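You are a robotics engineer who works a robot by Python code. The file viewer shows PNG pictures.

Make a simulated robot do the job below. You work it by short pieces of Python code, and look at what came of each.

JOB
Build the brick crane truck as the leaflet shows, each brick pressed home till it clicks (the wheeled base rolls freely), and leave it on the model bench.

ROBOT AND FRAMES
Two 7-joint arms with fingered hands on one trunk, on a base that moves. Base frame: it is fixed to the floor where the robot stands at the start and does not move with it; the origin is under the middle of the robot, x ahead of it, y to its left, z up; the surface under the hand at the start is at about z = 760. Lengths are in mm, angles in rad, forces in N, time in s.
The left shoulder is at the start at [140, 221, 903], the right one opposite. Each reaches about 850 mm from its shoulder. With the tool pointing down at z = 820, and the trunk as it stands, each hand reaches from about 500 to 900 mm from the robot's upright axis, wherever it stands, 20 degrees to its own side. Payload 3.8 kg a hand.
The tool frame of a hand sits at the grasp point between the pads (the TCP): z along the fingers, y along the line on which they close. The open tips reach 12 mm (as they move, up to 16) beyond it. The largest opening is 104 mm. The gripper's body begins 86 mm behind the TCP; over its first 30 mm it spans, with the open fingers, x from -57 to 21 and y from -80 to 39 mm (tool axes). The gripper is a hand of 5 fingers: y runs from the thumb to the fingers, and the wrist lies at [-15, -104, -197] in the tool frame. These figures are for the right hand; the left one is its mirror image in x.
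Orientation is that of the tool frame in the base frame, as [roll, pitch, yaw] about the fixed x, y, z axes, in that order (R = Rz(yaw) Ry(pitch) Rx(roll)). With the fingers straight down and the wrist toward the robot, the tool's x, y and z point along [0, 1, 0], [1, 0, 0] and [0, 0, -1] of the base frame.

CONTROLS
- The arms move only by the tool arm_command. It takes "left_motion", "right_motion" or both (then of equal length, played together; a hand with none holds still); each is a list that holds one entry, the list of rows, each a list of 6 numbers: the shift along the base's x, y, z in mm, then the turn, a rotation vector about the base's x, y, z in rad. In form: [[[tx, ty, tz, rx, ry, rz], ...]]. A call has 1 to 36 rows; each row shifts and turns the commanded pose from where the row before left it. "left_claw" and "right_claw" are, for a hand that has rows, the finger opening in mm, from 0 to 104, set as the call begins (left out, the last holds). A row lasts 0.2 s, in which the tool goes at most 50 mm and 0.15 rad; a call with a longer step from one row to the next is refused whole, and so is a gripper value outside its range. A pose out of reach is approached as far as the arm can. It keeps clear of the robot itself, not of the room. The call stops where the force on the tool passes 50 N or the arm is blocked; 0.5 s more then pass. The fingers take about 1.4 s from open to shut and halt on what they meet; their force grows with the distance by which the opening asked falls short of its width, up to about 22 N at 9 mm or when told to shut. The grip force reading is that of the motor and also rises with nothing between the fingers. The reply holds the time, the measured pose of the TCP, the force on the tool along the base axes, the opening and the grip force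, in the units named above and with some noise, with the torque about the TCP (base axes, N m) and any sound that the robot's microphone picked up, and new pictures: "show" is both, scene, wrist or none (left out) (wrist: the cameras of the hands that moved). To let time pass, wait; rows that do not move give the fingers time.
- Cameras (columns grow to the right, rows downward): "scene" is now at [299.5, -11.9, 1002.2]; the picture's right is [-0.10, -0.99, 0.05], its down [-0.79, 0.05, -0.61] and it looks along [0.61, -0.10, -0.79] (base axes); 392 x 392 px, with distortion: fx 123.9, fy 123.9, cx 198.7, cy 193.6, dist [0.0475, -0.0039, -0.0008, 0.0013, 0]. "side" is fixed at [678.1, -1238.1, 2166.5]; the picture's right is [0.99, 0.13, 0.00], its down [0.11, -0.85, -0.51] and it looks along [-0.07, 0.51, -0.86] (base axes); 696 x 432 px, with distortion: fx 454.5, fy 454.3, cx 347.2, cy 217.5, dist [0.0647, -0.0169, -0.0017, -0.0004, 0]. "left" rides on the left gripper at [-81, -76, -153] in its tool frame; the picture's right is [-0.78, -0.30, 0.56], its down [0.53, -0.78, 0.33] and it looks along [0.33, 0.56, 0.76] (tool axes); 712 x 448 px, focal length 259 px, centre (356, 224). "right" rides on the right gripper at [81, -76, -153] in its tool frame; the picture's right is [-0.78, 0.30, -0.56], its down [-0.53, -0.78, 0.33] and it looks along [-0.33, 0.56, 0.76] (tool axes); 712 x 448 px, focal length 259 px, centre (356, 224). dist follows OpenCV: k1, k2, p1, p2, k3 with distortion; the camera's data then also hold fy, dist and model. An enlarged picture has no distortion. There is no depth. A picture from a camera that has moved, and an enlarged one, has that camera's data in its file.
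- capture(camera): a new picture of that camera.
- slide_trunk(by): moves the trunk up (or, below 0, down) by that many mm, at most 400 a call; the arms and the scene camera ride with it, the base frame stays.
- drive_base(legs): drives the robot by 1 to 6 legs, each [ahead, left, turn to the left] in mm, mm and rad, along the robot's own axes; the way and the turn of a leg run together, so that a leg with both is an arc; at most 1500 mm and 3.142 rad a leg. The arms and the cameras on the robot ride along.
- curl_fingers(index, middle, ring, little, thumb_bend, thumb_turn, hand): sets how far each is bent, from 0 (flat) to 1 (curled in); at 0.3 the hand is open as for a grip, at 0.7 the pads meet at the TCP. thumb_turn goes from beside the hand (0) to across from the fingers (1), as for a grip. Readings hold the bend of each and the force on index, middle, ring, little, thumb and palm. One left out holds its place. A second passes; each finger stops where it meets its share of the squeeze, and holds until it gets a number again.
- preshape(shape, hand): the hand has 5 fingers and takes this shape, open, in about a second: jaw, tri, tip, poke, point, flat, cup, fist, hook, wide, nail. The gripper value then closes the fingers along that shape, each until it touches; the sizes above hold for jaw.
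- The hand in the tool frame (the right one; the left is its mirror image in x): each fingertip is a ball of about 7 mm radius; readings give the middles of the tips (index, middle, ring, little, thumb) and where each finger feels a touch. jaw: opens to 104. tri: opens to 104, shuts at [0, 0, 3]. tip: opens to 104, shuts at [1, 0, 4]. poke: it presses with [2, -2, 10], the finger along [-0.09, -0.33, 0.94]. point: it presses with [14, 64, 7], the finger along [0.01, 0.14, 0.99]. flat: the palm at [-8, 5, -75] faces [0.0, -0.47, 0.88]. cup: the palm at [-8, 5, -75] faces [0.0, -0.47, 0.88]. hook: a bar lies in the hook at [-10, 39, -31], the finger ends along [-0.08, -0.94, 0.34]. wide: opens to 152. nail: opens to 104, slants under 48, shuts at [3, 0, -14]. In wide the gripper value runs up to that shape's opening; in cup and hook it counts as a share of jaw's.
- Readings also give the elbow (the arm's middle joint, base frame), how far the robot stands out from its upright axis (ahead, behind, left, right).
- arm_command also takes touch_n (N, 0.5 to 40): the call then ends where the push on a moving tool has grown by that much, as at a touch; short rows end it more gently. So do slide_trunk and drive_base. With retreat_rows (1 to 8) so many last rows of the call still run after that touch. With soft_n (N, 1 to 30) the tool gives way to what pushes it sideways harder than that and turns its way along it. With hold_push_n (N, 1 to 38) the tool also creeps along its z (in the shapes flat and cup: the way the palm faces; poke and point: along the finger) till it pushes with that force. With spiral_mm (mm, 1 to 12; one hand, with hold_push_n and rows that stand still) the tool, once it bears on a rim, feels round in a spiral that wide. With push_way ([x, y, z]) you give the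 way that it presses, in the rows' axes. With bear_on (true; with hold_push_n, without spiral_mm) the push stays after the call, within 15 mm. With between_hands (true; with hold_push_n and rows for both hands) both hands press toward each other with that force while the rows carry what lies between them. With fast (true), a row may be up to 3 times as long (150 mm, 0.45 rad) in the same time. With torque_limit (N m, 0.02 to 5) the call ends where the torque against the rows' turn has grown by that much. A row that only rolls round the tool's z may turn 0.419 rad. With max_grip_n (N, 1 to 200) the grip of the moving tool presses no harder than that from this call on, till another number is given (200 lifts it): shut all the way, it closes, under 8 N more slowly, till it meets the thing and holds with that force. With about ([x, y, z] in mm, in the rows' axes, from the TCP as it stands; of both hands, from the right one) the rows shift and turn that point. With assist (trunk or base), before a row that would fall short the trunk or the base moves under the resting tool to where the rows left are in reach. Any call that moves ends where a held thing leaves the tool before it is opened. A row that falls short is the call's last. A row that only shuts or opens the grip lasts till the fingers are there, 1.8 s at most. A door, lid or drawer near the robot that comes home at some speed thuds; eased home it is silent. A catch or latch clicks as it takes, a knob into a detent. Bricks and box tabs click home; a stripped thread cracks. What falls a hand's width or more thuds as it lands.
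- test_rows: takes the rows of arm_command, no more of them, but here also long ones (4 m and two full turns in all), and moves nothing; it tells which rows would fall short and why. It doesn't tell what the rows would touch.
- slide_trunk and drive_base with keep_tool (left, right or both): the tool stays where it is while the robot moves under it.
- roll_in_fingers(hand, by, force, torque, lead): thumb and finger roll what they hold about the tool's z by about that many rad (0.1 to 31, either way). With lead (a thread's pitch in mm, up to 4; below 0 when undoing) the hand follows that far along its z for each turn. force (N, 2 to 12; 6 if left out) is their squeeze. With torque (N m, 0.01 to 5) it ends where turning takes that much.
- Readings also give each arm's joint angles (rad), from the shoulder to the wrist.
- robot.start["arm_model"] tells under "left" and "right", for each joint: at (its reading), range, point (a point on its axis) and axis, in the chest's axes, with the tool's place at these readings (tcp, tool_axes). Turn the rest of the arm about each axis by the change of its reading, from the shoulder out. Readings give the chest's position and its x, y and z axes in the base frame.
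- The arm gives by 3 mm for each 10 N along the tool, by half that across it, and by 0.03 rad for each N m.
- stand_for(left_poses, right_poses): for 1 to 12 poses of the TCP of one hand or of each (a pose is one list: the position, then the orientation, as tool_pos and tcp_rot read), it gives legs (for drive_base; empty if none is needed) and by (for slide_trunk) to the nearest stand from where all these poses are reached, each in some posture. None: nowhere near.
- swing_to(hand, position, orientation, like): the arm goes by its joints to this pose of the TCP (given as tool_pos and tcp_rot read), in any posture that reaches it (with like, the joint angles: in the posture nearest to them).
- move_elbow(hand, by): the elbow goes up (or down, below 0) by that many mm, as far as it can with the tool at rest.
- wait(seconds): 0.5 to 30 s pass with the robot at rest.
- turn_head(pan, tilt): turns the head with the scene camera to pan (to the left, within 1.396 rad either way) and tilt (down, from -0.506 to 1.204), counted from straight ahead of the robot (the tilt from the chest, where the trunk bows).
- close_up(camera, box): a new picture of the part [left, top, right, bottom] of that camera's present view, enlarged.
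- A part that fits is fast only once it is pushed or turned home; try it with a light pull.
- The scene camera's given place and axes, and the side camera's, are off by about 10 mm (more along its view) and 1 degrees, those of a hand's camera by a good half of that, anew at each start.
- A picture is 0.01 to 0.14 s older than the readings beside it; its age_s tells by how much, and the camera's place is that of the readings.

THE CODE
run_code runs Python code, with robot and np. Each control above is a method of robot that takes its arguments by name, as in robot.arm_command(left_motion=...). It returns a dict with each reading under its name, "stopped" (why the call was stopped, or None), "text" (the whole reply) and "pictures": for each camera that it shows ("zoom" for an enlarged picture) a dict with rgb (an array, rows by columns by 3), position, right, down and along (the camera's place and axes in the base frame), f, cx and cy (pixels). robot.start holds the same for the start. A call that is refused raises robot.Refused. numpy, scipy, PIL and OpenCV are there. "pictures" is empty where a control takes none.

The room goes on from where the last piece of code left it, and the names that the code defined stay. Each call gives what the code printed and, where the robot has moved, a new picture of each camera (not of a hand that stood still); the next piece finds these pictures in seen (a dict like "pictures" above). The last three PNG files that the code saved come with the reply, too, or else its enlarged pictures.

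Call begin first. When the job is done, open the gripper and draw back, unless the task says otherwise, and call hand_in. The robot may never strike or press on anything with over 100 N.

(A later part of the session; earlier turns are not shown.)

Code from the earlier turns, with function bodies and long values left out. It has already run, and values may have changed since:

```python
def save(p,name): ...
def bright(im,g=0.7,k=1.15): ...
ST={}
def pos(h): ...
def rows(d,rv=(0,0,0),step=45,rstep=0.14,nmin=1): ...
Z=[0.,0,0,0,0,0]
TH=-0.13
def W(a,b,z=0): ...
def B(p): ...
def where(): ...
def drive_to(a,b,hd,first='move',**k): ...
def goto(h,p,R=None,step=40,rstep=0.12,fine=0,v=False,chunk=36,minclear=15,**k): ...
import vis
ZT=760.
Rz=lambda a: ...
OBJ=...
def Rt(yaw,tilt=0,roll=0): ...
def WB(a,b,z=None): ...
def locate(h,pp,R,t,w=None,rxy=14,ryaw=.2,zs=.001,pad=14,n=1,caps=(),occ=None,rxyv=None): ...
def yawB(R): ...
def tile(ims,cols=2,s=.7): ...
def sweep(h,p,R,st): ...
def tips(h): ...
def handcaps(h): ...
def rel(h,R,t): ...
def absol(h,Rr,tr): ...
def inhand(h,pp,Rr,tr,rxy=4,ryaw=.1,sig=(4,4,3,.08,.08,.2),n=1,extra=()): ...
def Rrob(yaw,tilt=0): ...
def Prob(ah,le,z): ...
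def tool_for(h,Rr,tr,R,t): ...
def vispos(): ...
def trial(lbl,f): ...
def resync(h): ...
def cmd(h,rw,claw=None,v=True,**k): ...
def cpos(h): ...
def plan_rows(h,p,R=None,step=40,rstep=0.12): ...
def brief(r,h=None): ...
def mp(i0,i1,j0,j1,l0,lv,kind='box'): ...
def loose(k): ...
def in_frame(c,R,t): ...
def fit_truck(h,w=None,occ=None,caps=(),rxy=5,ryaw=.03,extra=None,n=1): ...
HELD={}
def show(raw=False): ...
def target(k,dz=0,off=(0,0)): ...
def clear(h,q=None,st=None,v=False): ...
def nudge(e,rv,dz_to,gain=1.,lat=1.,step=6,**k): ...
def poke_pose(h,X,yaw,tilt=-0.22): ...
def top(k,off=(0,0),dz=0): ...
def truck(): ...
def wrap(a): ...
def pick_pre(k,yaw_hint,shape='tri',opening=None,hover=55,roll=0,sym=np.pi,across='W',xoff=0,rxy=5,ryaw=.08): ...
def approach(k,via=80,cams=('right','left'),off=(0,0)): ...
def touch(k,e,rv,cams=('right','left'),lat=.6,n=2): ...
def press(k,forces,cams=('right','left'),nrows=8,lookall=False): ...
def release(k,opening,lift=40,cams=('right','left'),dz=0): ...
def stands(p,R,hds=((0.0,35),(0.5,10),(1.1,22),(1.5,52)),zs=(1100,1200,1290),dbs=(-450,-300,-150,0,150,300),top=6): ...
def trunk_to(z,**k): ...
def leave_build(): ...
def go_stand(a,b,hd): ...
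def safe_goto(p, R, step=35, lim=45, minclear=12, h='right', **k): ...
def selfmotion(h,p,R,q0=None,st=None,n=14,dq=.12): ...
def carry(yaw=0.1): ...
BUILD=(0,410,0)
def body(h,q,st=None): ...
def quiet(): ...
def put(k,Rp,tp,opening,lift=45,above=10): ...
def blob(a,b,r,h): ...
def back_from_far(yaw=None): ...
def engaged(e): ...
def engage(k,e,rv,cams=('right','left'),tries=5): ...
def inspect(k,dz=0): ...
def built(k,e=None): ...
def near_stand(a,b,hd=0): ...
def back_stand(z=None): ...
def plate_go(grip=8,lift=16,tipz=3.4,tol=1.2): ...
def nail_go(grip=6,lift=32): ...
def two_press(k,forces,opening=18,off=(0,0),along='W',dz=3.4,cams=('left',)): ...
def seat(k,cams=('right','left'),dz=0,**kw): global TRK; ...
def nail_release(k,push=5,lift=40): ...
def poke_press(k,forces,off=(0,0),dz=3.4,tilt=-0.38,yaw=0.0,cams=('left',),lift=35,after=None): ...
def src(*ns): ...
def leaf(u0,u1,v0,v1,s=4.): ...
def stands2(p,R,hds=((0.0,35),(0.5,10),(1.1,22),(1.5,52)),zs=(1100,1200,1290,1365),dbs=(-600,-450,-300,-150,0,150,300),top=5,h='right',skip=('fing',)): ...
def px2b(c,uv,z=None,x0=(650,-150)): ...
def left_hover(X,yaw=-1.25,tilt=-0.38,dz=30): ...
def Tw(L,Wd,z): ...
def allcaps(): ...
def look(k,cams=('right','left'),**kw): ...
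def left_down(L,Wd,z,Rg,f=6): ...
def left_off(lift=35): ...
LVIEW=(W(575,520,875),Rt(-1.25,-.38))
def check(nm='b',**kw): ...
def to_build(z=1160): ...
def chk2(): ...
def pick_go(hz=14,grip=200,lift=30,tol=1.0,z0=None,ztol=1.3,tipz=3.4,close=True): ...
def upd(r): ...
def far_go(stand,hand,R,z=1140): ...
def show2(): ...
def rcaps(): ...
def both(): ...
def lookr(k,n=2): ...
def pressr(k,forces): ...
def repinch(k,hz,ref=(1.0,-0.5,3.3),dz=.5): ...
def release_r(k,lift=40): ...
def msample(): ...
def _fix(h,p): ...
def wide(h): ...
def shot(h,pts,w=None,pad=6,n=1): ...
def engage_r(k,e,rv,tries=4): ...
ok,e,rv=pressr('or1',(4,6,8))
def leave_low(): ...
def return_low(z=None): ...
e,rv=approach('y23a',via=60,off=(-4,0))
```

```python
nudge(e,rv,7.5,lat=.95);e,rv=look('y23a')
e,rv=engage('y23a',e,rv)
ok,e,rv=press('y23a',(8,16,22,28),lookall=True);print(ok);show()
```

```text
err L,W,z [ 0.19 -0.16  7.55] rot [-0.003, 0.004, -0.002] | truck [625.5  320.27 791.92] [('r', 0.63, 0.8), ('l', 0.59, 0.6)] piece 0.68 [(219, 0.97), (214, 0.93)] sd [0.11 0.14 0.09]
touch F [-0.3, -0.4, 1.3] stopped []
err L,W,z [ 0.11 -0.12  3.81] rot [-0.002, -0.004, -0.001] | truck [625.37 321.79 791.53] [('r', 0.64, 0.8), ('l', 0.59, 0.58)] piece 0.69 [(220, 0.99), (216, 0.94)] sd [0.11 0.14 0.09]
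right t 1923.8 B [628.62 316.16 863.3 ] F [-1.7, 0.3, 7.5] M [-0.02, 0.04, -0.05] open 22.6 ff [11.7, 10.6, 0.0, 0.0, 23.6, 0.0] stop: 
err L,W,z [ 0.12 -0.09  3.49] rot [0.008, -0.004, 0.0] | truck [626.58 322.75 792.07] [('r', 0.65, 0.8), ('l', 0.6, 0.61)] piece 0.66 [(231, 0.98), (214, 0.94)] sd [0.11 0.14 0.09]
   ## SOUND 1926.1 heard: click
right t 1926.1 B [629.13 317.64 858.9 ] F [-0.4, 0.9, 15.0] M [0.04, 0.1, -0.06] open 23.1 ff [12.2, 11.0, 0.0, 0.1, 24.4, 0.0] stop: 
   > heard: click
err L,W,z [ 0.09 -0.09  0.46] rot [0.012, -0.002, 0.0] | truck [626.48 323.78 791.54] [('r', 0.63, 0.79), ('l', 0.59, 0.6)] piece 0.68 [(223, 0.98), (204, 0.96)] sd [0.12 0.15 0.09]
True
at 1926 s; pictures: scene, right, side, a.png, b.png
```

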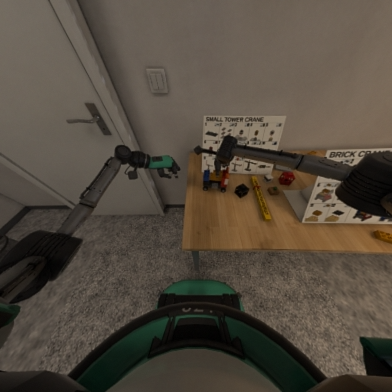

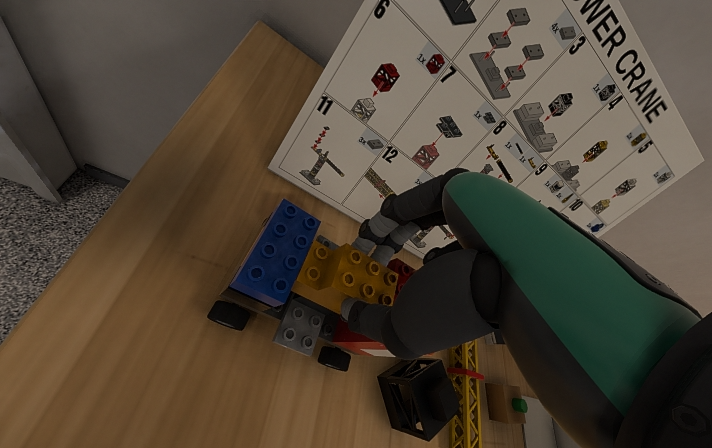

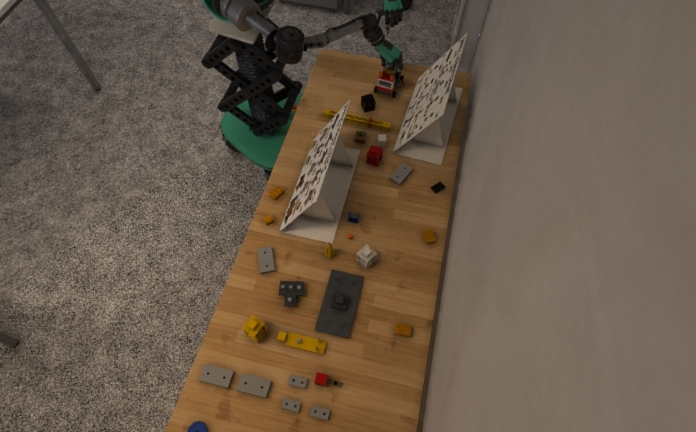

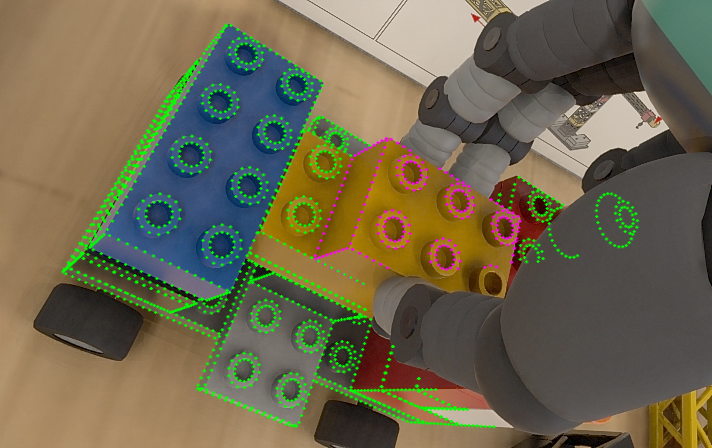

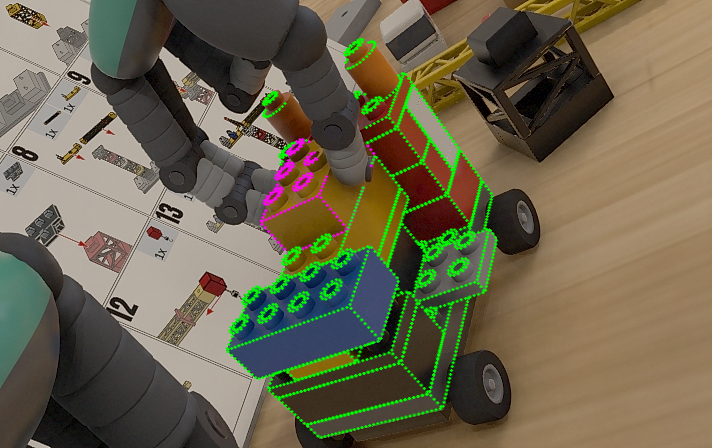

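```python
release('y23a',48,lift=55)
e,rv=inspect('y23a');built('y23a',e);show()
s_=open(vis.__file__).read();i=s_.find('slope');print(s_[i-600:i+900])
z=robot.close_up(camera='side',box=[250,200,300,236])['pictures']['zoom'];save(bright(z['rgb']),'c.png')
stands2(W(352,-433,ZT+15),Rt(1.75,0,-.1),hds=((0.0,-120),(0.5,-120),(0.9,-100),(0.9,-30),(1.3,-100),(1.3,0)),dbs=(-450,-300,-150,0),zs=(1100,1160),skip=(),top=5)
```

```text
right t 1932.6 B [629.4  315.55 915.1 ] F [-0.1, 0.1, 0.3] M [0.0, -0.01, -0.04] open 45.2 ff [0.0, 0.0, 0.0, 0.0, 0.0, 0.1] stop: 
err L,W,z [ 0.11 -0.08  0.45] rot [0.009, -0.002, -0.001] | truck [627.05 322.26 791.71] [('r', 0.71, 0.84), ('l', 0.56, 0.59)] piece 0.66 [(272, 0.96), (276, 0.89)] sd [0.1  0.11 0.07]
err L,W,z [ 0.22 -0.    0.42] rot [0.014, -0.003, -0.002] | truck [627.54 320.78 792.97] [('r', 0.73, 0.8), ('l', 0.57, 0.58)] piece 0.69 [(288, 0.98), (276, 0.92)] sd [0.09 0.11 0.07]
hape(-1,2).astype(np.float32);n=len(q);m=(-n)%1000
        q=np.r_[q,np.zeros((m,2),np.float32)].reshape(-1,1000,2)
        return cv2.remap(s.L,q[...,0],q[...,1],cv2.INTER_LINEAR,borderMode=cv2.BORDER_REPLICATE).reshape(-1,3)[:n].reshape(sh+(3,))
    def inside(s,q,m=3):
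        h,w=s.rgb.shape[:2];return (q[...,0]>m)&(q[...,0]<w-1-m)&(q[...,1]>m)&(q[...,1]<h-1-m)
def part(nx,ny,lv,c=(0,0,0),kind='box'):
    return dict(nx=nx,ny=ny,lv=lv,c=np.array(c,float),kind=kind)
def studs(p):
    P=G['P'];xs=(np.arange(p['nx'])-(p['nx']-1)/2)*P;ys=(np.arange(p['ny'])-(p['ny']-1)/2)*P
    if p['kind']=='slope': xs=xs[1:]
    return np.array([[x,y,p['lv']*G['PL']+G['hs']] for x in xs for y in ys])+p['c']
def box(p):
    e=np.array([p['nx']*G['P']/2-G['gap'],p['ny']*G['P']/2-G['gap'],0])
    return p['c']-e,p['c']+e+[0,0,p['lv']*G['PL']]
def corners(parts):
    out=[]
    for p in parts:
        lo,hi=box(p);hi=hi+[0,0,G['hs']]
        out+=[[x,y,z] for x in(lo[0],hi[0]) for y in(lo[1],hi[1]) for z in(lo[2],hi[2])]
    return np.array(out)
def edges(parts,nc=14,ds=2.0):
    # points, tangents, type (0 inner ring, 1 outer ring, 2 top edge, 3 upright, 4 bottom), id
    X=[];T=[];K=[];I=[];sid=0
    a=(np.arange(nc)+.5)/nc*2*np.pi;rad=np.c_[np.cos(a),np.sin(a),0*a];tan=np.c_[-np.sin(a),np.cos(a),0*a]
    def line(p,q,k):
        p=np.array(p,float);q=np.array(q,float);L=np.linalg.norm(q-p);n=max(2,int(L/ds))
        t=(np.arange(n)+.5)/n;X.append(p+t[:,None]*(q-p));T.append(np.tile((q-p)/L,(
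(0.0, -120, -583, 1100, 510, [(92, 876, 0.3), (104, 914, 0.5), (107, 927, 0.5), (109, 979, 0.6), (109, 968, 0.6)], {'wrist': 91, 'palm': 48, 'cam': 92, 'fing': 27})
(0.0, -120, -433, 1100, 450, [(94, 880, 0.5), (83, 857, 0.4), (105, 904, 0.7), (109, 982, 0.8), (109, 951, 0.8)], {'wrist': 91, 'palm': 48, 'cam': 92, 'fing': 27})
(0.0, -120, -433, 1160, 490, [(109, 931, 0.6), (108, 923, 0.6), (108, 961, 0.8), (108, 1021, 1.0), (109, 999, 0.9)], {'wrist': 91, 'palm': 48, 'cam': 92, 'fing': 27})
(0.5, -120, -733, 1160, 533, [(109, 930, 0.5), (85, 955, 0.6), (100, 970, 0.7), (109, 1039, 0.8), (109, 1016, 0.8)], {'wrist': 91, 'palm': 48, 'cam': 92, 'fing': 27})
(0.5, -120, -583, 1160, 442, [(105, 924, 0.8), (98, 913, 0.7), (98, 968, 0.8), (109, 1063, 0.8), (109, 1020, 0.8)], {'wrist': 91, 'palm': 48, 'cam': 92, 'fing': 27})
at 1934 s; pictures: scene, right, side, a.png, b.png, c.png
```

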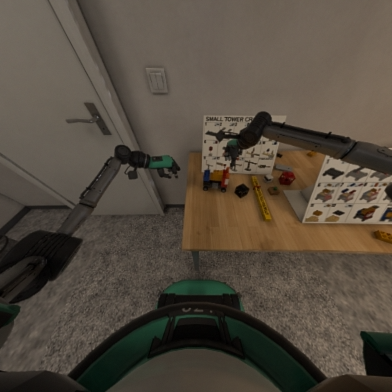

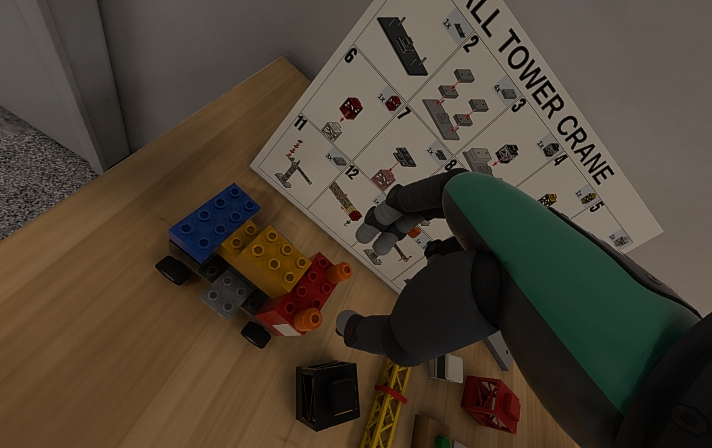

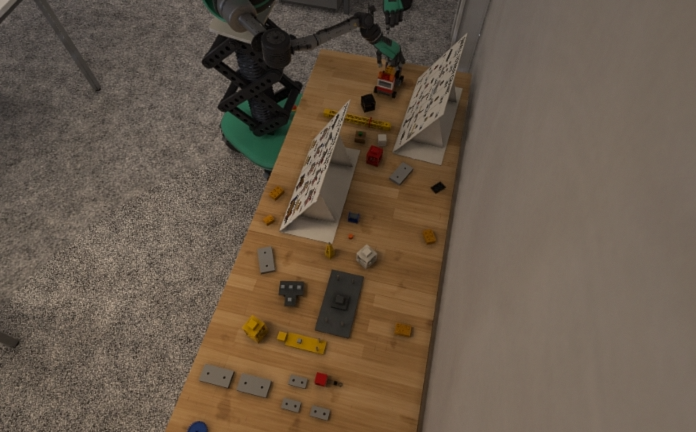

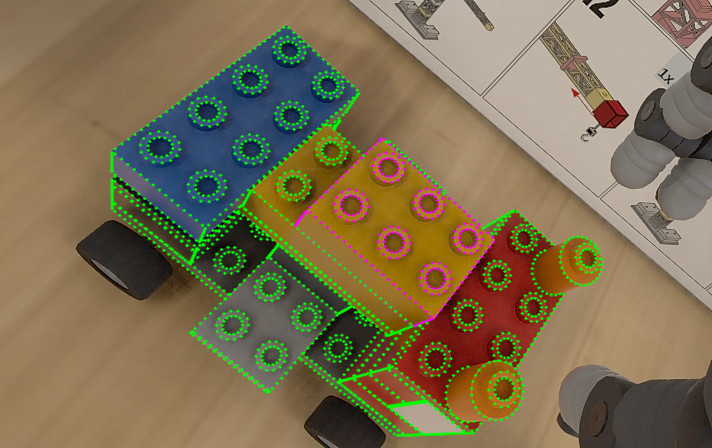

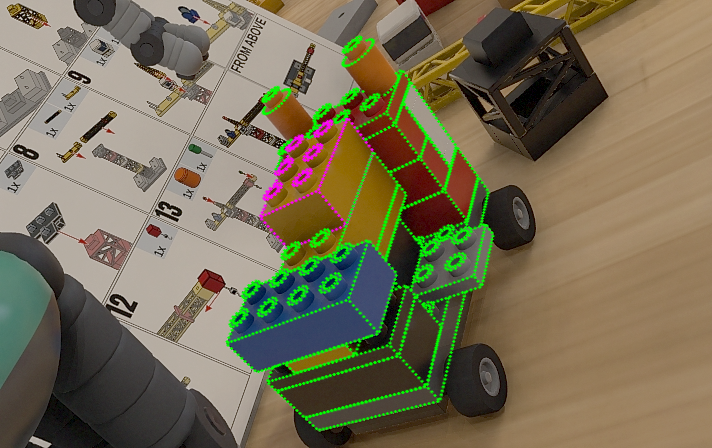

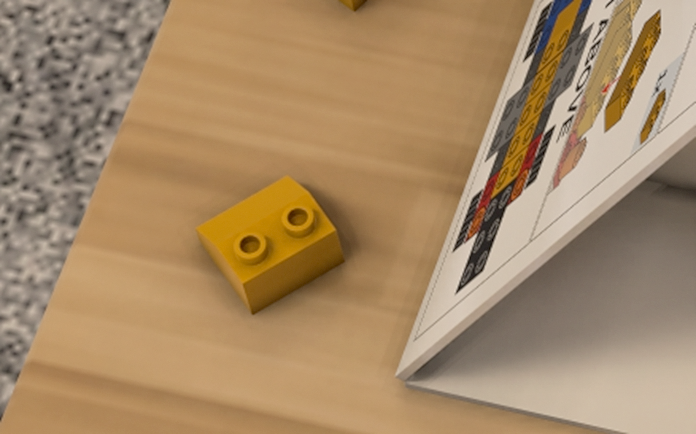

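```python
upd(robot.preshape(shape='tip',hand='right'));cmd('right',[Z],claw=46,max_grip_n=200,v=False)
leave_low()
drive_to(-200,410,0);drive_to(-200,-300,0);resync('left');resync('right')
goto('right',W(325,-440,880),Rt(0.8),step=30,chunk=3,v=True);cmd('right',[Z]*2,v=False)
pp=loose('slope')
R,t,c,sc,info=locate('right',pp,Rz(TH+.8-np.pi/2),W(352,-430,ZT),rxy=16,ryaw=.35,zs=.7,pad=26,caps=handcaps('right'))
OBJ['slope']=(pp,R,t);print(B(t),yawB(R)+np.pi/2,sc,info);save(vis.draw(c,[OBJ['slope']],g=.6),'a.png')
```

```text
drive -> [-197.83  407.8    -0.  ] stop: None []
drive -> [-202.88 -294.18   -0.  ] stop: None []
right at [ 324.43 -439.65  880.1 ] err 0.67 0.0053 clear 89 q [1.522, 1.012, -1.566, 1.847, 1.407, -0.81, 0.047]
[ 351.68 -428.74  760.61] 0.8514780283189185 0.68 [(161, 0.77)]
at 1954 s; pictures: scene, right, left, side, a.png
```

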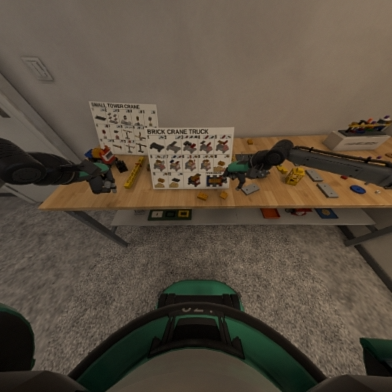

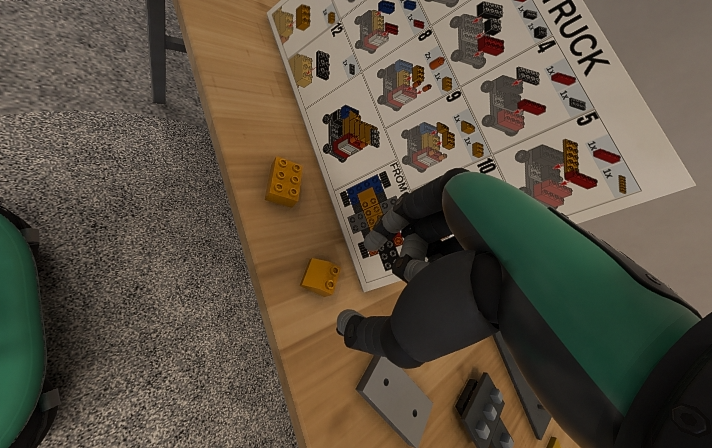

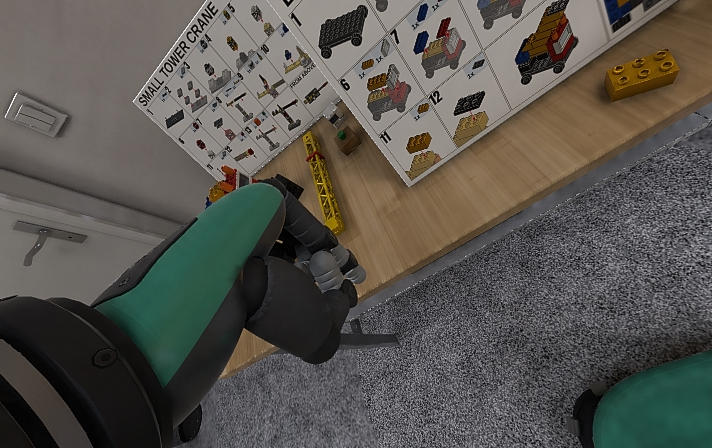

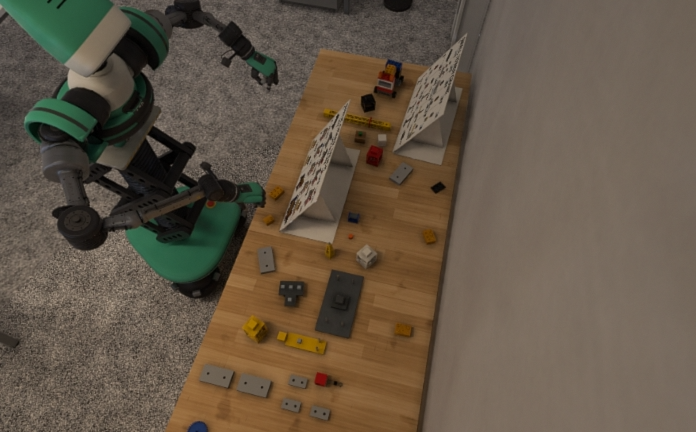

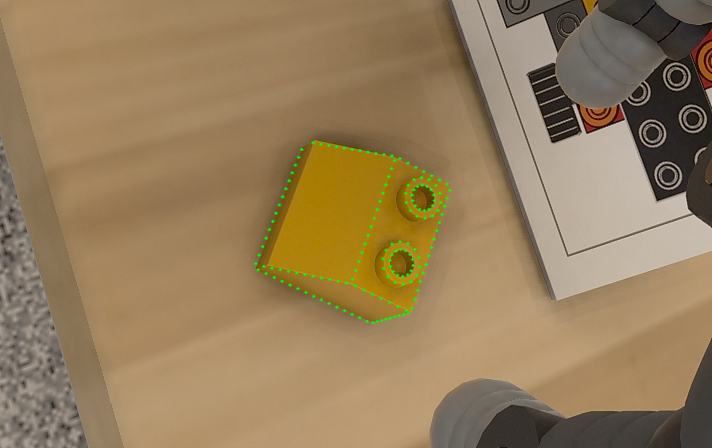

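```python
pick_pre('slope',0.85,'tip',opening=46,hover=45,sym=0,xoff=2.6)
pick_go(hz=12,lift=35)
print(ST['right_fingertips'])
```

```text
right at [ 350.26 -429.72  824.1 ] err 1.86 0.0061 clear 38 q [1.426, 0.887, -1.58, 1.658, 1.421, -0.719, -0.086]
slope [ 351.25 -428.55  760.26] yaw 0.862 0.7 [(153, 0.87)] {'upper': 404, 'elbow': 379, 'fore': 184, 'wrist': 166, 'palm': 79, 'cam': 214, 'fing': 38}
at grasp: off [-0.96 -0.12  0.19] [(151, 0.85)] 13
right t 1960.8 B [ 353.52 -428.39  776.  ] F [-0.3, 0.1, 0.9] M [-0.05, 0.01, -0.01] open 24.5 ff [20.8, 0.1, 0.1, 0.0, 20.9, 0.0] stop: 
inhand sc 0.55 [(114, 0.82)] t_rel [ 1.81 -0.74 15.49] tilt(world) [-0.  0.] yaw -0.71 sd [0.63 0.27 0.73 0.02 0.01 0.01]
[[-0.5, 19.5, 3.9], [-7.3, -2.1, -58.6], [-25.2, -5.0, -64.3], [-36.7, -6.7, -70.4], [-0.8, -20.5, 2.3]]
at 1962 s; pictures: scene, right, side, a.png, b.png
```

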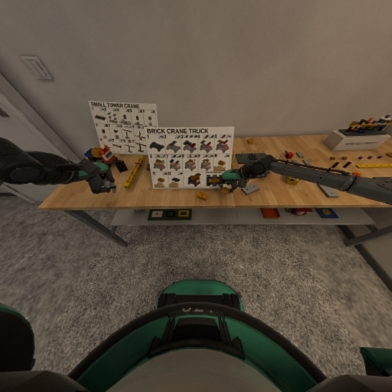

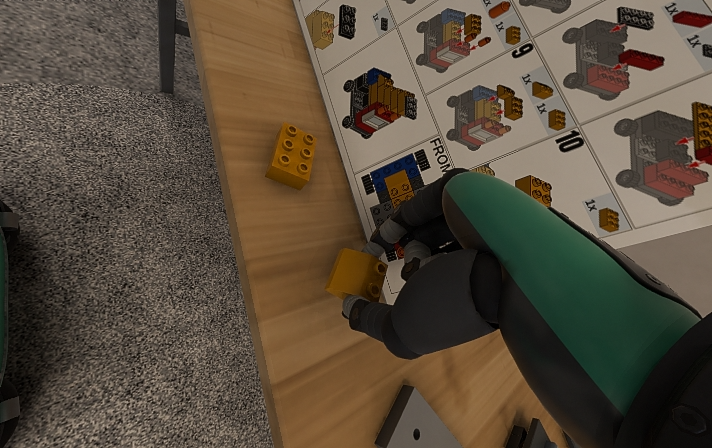

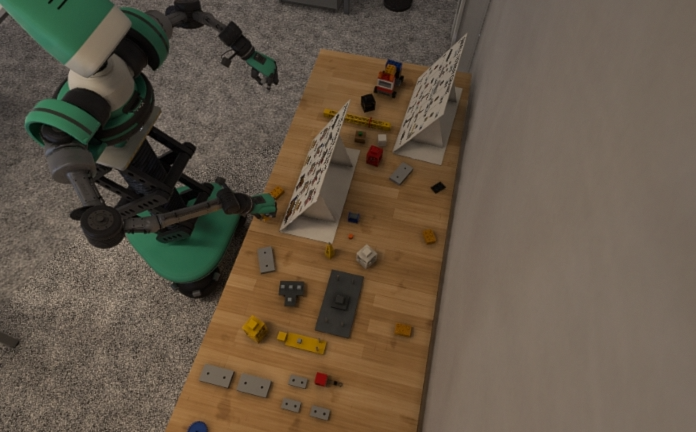

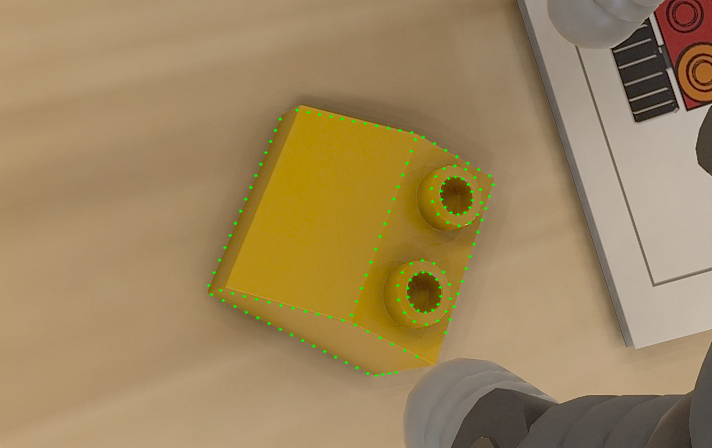

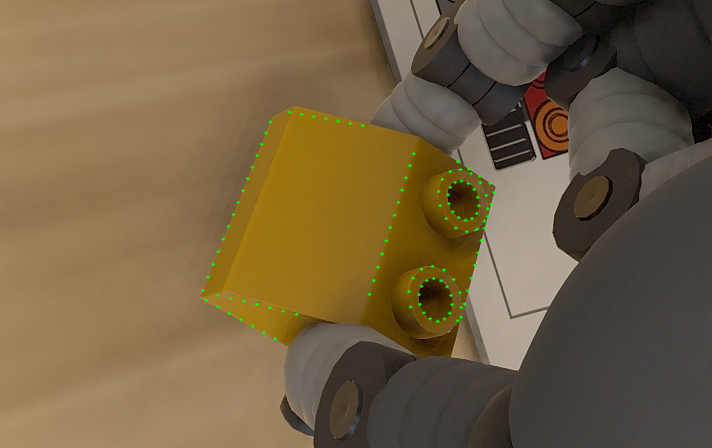

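```python
return_low()
check()
e,rv=approach('slope',via=60,off=(-4,0))
nudge(e,rv,7.5,lat=.95);e,rv=look('slope');show()
```

```text
drive -> [-198.26  411.07   -0.  ] stop: None []
drive -> [ -3.7  411.69  -0.01] stop: None []
build [484.58 238.43 974.7 ] [1.728, 1.11, -1.529, 2.194, 1.054, -1.271, 1.059] 139 187 1157.5
inhand sc 0.59 [(120, 0.82)] t_rel [ 2.17 -1.9  15.12] tilt(world) [-0.01  0.  ] yaw -1.469 sd [0.51 0.48 0.76 0.02 0.02 0.01]
err L,W,z [-1.62 -0.37 25.9 ] rot [-0.004, -0.005, 0.009] | truck [627.06 322.74 792.12] [('r', 0.71, 0.79), ('l', 0.5, 0.58)] piece 0.58 [(122, 0.8), (103, 0.78)] sd [0.21 0.21 0.13]
err L,W,z [-4.31 -0.09 14.24] rot [-0.009, 0.003, -0.0] | truck [626.55 321.95 791.36] [('r', 0.65, 0.77), ('l', 0.47, 0.58)] piece 0.59 [(122, 0.84), (102, 0.72)] sd [0.22 0.22 0.15]
err L,W,z [-4.4   0.21  8.91] rot [0.005, 0.001, 0.003] | truck [627.3  321.26 792.63] [('r', 0.65, 0.77), ('l', 0.48, 0.57)] piece 0.6 [(121, 0.79), (102, 0.71)] sd [0.22 0.24 0.16]
err L,W,z [0.26 0.93 7.68] rot [0.005, -0.007, -0.004] | truck [626.36 322.24 793.35] [('r', 0.6, 0.76), ('l', 0.44, 0.58)] piece 0.61 [(121, 0.78), (102, 0.75)] sd [0.22 0.23 0.15]
at 1985 s; pictures: scene, right, left, side, a.png, b.png
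```

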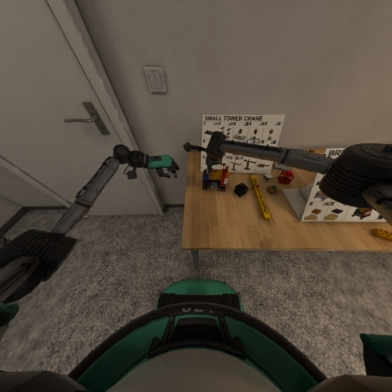

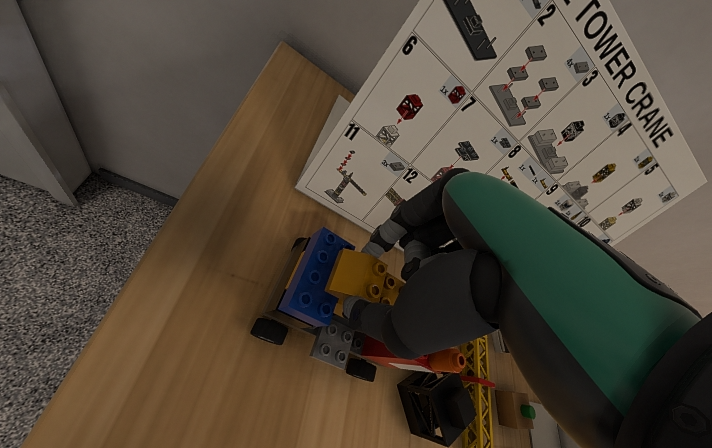

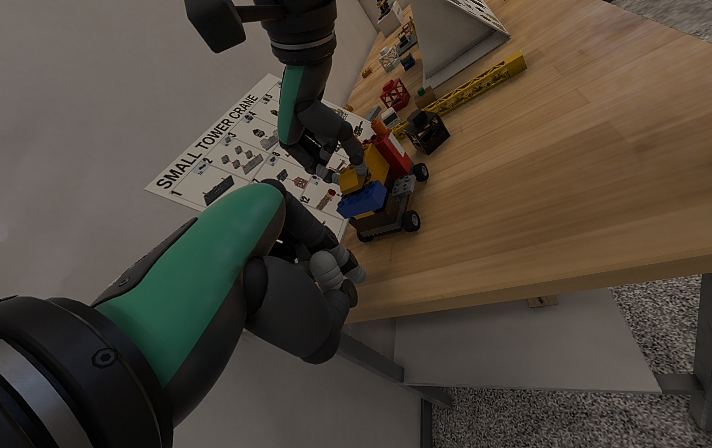

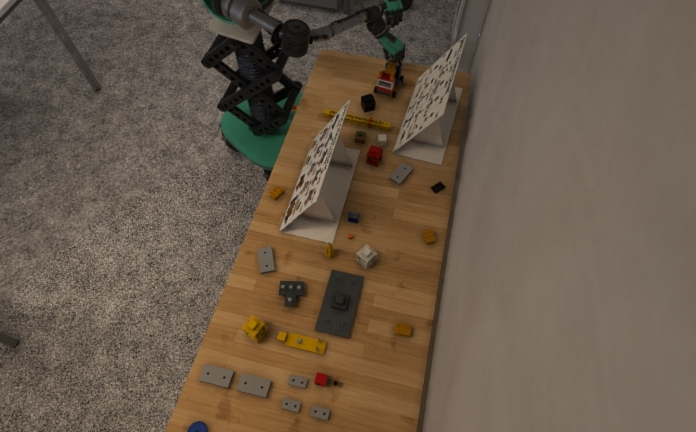

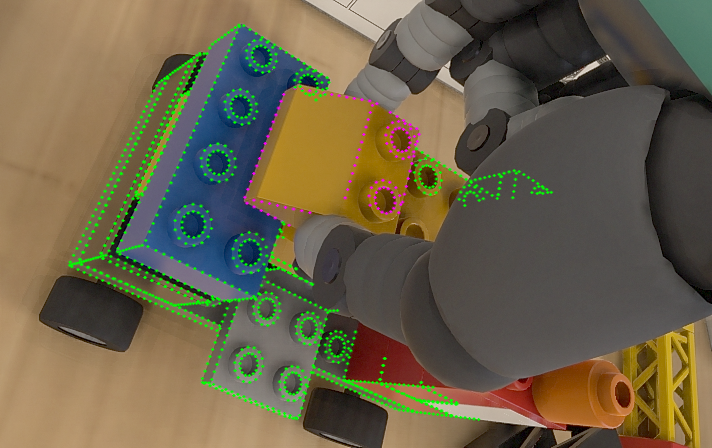

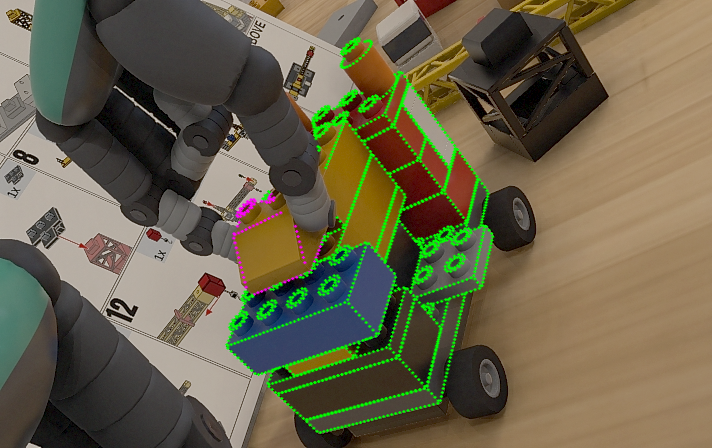

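```python
e,rv=engage('slope',e,rv)
ok,e,rv=press('slope',(6,11,16,21),lookall=True);print(ok);show()
```

```text
touch F [-0.3, 0.1, 0.5] stopped []
err L,W,z [ 0.04 -0.11  3.87] rot [0.005, 0.002, -0.003] | truck [626.65 323.28 792.29] [('r', 0.65, 0.75), ('l', 0.44, 0.57)] piece 0.63 [(121, 0.79), (102, 0.73)] sd [0.21 0.23 0.15]
right t 1989.0 B [632.8 352.1 861.1] F [0.0, 0.4, 4.7] M [0.01, -0.01, -0.03] open 23.2 ff [20.4, 0.0, 0.0, 0.0, 21.1, 0.0] stop: 
err L,W,z [ 0.05 -0.1   3.55] rot [0.0, 0.011, -0.0] | truck [628.09 322.71 792.02] [('r', 0.64, 0.76), ('l', 0.54, 0.58)] piece 0.62 [(122, 0.82), (101, 0.73)] sd [0.21 0.23 0.14]
right t 1991.1 B [633.11 353.56 858.  ] F [-2.0, 0.6, 8.8] M [0.04, 0.0, -0.04] open 23.2 ff [20.8, 0.0, 0.0, 0.0, 21.6, 0.0] stop: 
err L,W,z [-0.03 -0.04  1.  ] rot [0.001, 0.031, -0.001] | truck [628.12 324.24 791.71] [('r', 0.63, 0.74), ('l', 0.55, 0.57)] piece 0.65 [(123, 0.83), (92, 0.75)] sd [0.21 0.23 0.15]
   ## SOUND 1992.9 heard: click
right t 1992.9 B [632.86 353.93 857.2 ] F [-1.4, 0.5, 17.0] M [-0.01, 0.0, 0.02] open 25.2 ff [22.2, 0.0, 0.0, 0.0, 24.0, 0.0] stop: 
   > heard: click
err L,W,z [ 0.03 -0.02  0.36] rot [0.004, 0.005, -0.005] | truck [626.58 324.81 792.1 ] [('r', 0.62, 0.74), ('l', 0.57, 0.58)] piece 0.63 [(119, 0.79), (86, 0.7)] sd [0.22 0.24 0.17]
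True
at 1993 s; pictures: scene, right, side, a.png, b.png
```

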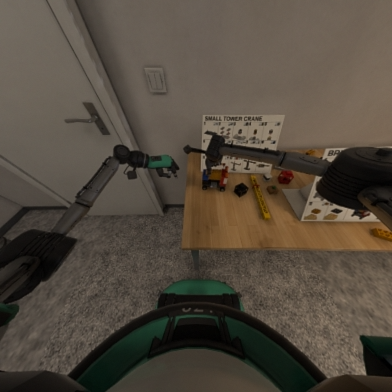

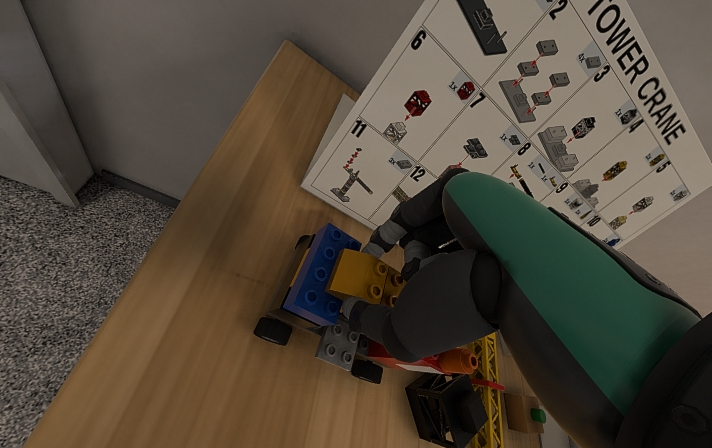

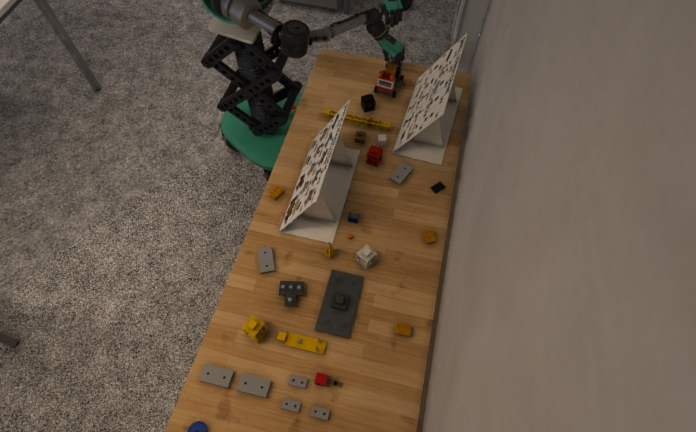

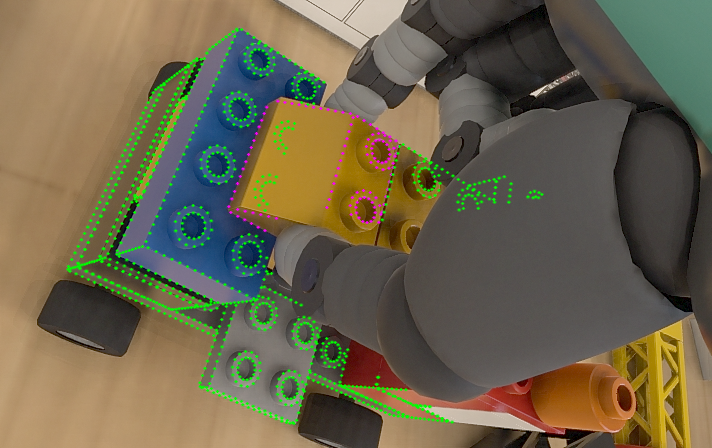

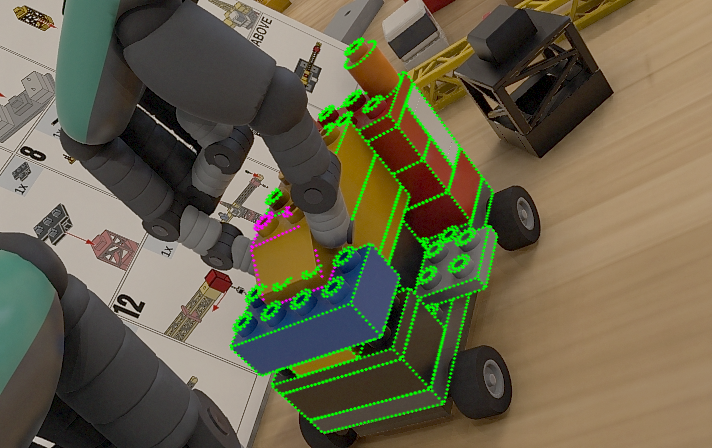

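```python
release('slope',42,lift=60)
e,rv=inspect('slope');built('slope',e);show()
upd(robot.preshape(shape='tri',hand='right'));cmd('right',[Z],claw=48,max_grip_n=200,v=False)
leave_low()
drive_to(-200,410,0);drive_to(-200,-200,0);resync('left');resync('right')
goto('right',W(320,-310,880),Rt(1.14),step=30,chunk=3,v=True)
pick_pre('y23b',1.14,'tri',hover=50,rxy=16,ryaw=.2,xoff=-7.5)
```

```text
right t 1999.1 B [633.94 351.85 917.1 ] F [-0.7, 0.1, 0.3] M [0.0, -0.02, 0.01] open 43.1 ff [0.1, 0.1, 0.1, 0.0, 0.0, 0.0] stop: 
err L,W,z [-0.14 -0.09  0.48] rot [0.004, 0.003, -0.004] | truck [628.46 322.63 792.66] [('r', 0.65, 0.76), ('l', 0.46, 0.57)] piece 0.69 [(161, 0.86), (136, 0.79)] sd [0.17 0.14 0.12]
err L,W,z [-0.49 -0.07  0.58] rot [0.004, 0.022, -0.001] | truck [626.61 322.12 791.56] [('r', 0.7, 0.75), ('l', 0.46, 0.59)] piece 0.71 [(170, 0.8), (138, 0.72)] sd [0.22 0.16 0.12]
err L,W,z [-0.19 -0.08  0.47] rot [0.003, 0.009, -0.002] | truck [626.62 322.12 791.57] [('r', 0.7, 0.74), ('l', 0.46, 0.57)] piece 0.74 [(170, 0.74), (138, 0.8)] sd [0.19 0.15 0.1 ]
drive -> [-203.71  408.74   -0.01] stop: None []
drive -> [-201.85 -196.32   -0.01] stop: None []
right at [ 320.75 -311.25  879.5 ] err 1.54 0.0033 clear 91 q [1.497, 0.895, -1.513, 1.731, 1.665, -0.878, -0.405]
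right at [ 341.36 -304.52  829.8 ] err 1.75 0.0036 clear 50 q [1.426, 0.799, -1.548, 1.58, 1.667, -0.803, -0.494]
y23b [ 341.42 -304.65  760.96] yaw 1.14 0.51 [(286, 0.5)] {'upper': 421, 'elbow': 396, 'fore': 168, 'wrist': 150, 'palm': 85, 'cam': 210, 'fing': 50}
at 2022 s; pictures: scene, right, left, side, b.png, a.png
```

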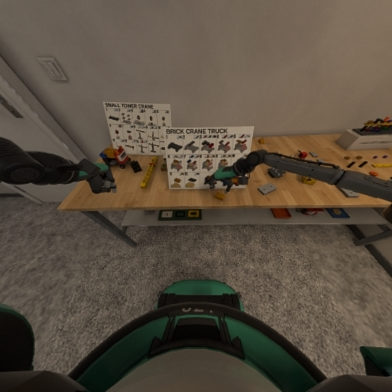

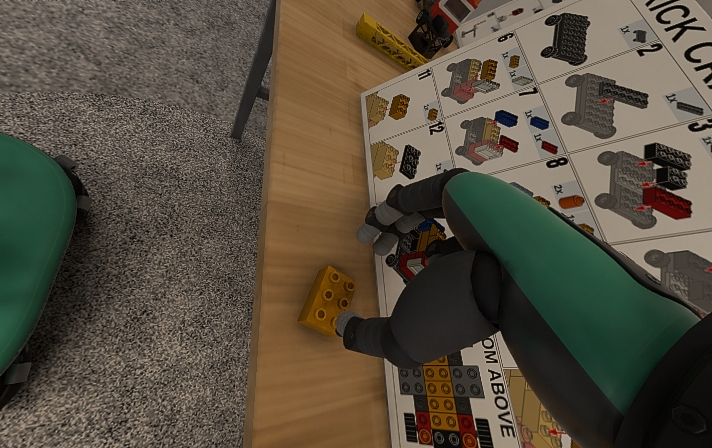

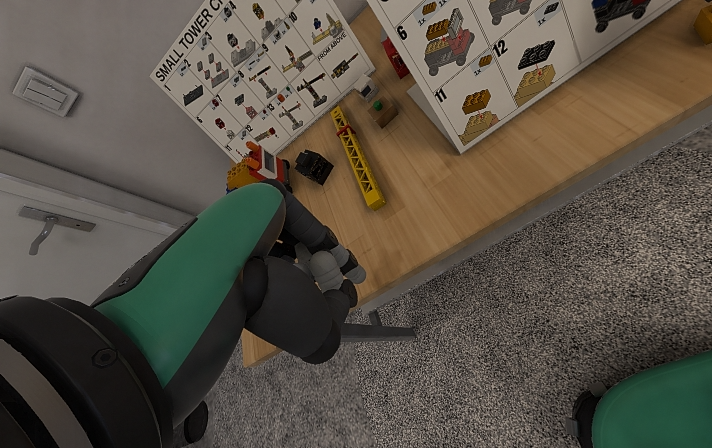

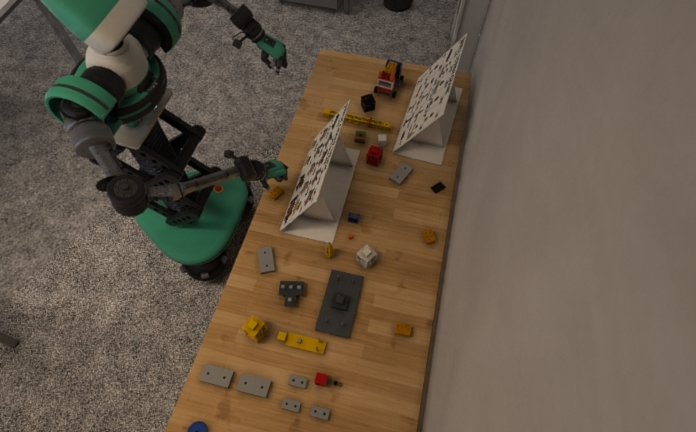

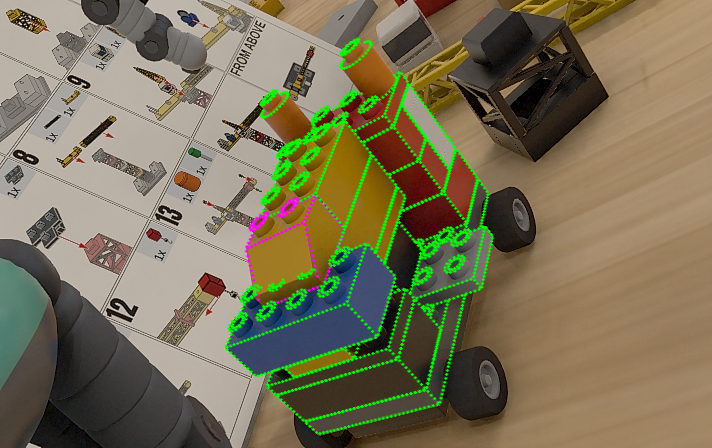

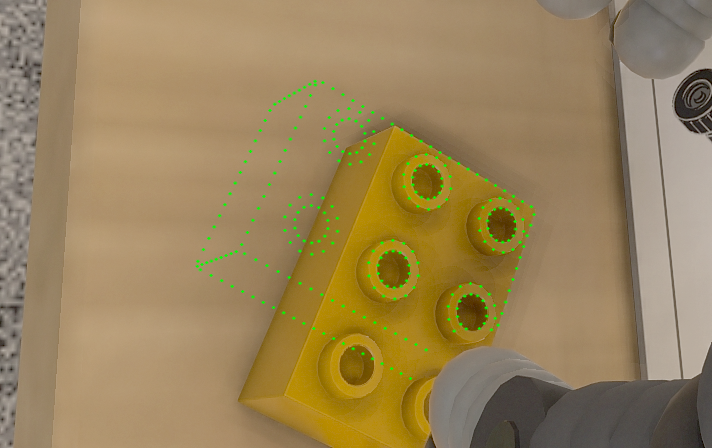

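```python
OBJ['y23b']=(loose('y23b'),Rz(TH-0.43-np.pi/2),W(345.4,-315.3,ZT))
goto('right',W(330,-312,860),Rt(-0.43),step=30,chunk=3,v=True)
pick_pre('y23b',-0.43,'tri',hover=50,rxy=6,ryaw=.1,xoff=-7.5)
pick_go(hz=14,lift=40)
```

```text
right at [ 328.11 -312.    859.2 ] err 2.05 0.0032 clear 72 q [1.429, 0.651, -1.539, 1.873, 0.675, -1.567, 1.672]
right at [ 345.27 -315.2   830.4 ] err 0.39 0.0033 clear 42 q [1.388, 0.621, -1.557, 1.773, 0.634, -1.492, 1.651]
y23b [ 342.64 -314.98  761.23] yaw -0.429 0.69 [(278, 0.98)] {'upper': 387, 'elbow': 362, 'fore': 225, 'wrist': 172, 'palm': 104, 'cam': 155, 'fing': 42}
at grasp: off [-0.27 -1.01  0.22] [(256, 0.94)] 16
right t 2034.2 B [ 346.88 -308.23  778.4 ] F [-0.6, -0.1, 0.5] M [0.0, -0.01, 0.0] open 23.2 ff [10.2, 10.6, 0.1, 0.0, 20.8, 0.0] stop: 
inhand sc 0.63 [(204, 0.97)] t_rel [-7.81 -3.14 18.08] tilt(world) [ 0. -0.] yaw -2.027 sd [0.23 0.48 0.53 0.01 0.01 0.01]
at 2036 s; pictures: scene, right, side, a.png, b.png
```

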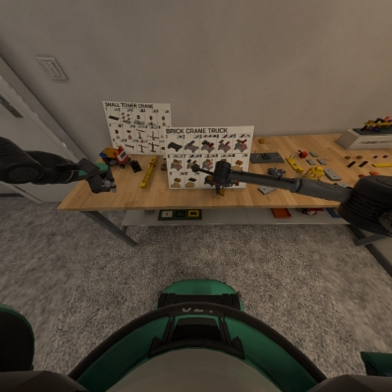

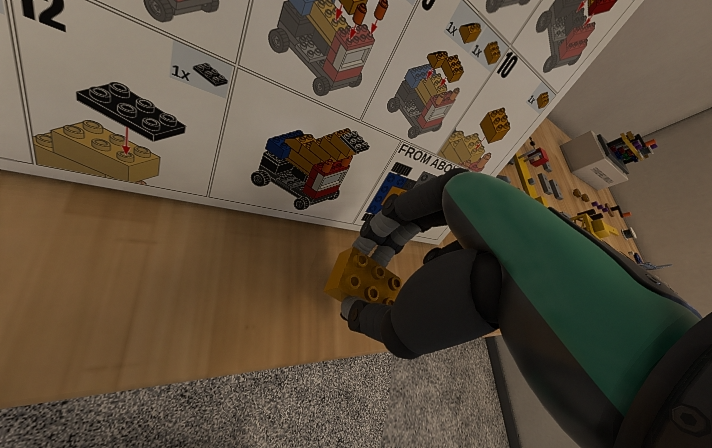

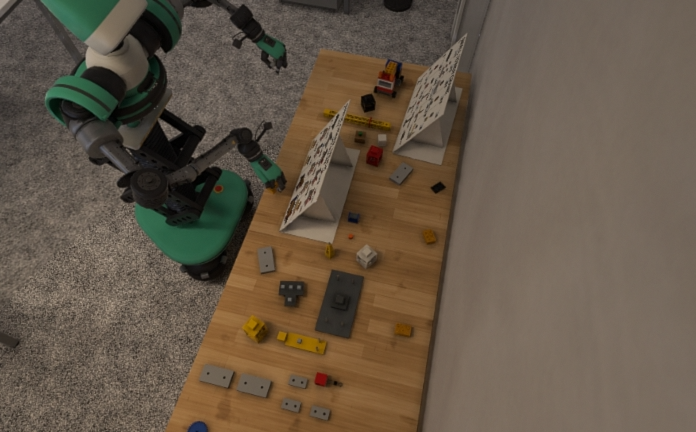

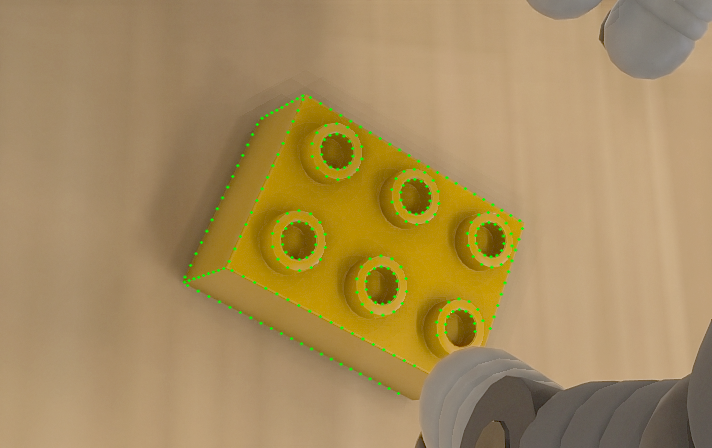

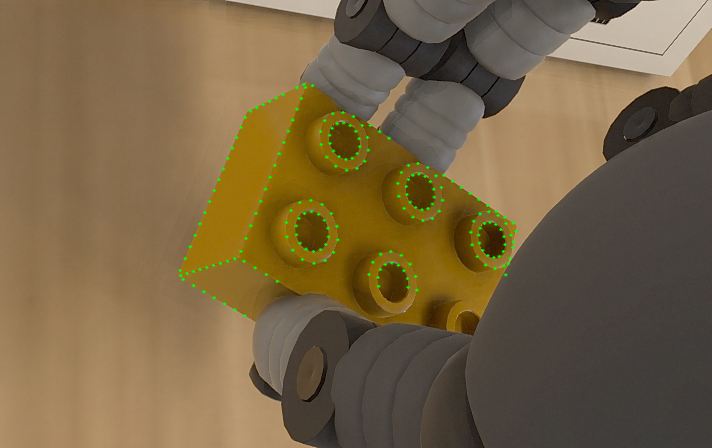

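```python
return_low()
check()
e,rv=approach('y23b',via=50,off=(-1,0))
e,rv=engage('y23b',e,rv);show()
```

```text
drive -> [-196.45  396.48   -0.01] stop: None []
drive -> [ -6.56 410.41  -0.01] stop: None []
build [482.1  241.94 975.6 ] [1.538, 1.084, -1.326, 2.196, 1.011, -1.346, 1.03] 139 184 1155.4
inhand sc 0.61 [(204, 0.93)] t_rel [-6.29 -3.2  17.6 ] tilt(world) [0.01 0.01] yaw -1.494 sd [0.47 0.41 0.6  0.01 0.01 0.01]
err L,W,z [-0.27  0.14 24.8 ] rot [-0.001, 0.002, -0.006] | truck [628.24 322.66 792.76] [('r', 0.62, 0.79), ('l', 0.45, 0.56)] piece 0.65 [(204, 0.98), (201, 0.92)] sd [0.11 0.15 0.08]
err L,W,z [-1.38  0.5  13.43] rot [0.001, 0.001, 0.003] | truck [627.2  322.92 791.9 ] [('r', 0.6, 0.78), ('l', 0.46, 0.59)] piece 0.67 [(202, 0.99), (200, 0.91)] sd [0.11 0.15 0.09]
err L,W,z [-1.33  0.75  8.63] rot [0.0, 0.001, 0.004] | truck [627.   322.57 791.24] [('r', 0.59, 0.77), ('l', 0.47, 0.59)] piece 0.67 [(203, 0.99), (201, 0.91)] sd [0.11 0.15 0.09]
touch F [-0.6, 0.0, 0.1] stopped []
err L,W,z [ 0.07 -0.14  3.89] rot [0.002, 0.004, 0.001] | truck [626.86 322.58 792.61] [('r', 0.61, 0.76), ('l', 0.42, 0.57)] piece 0.67 [(202, 0.98), (199, 0.9)] sd [0.11 0.14 0.09]
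at 2058 s; pictures: scene, right, left, side, a.png, b.png
```

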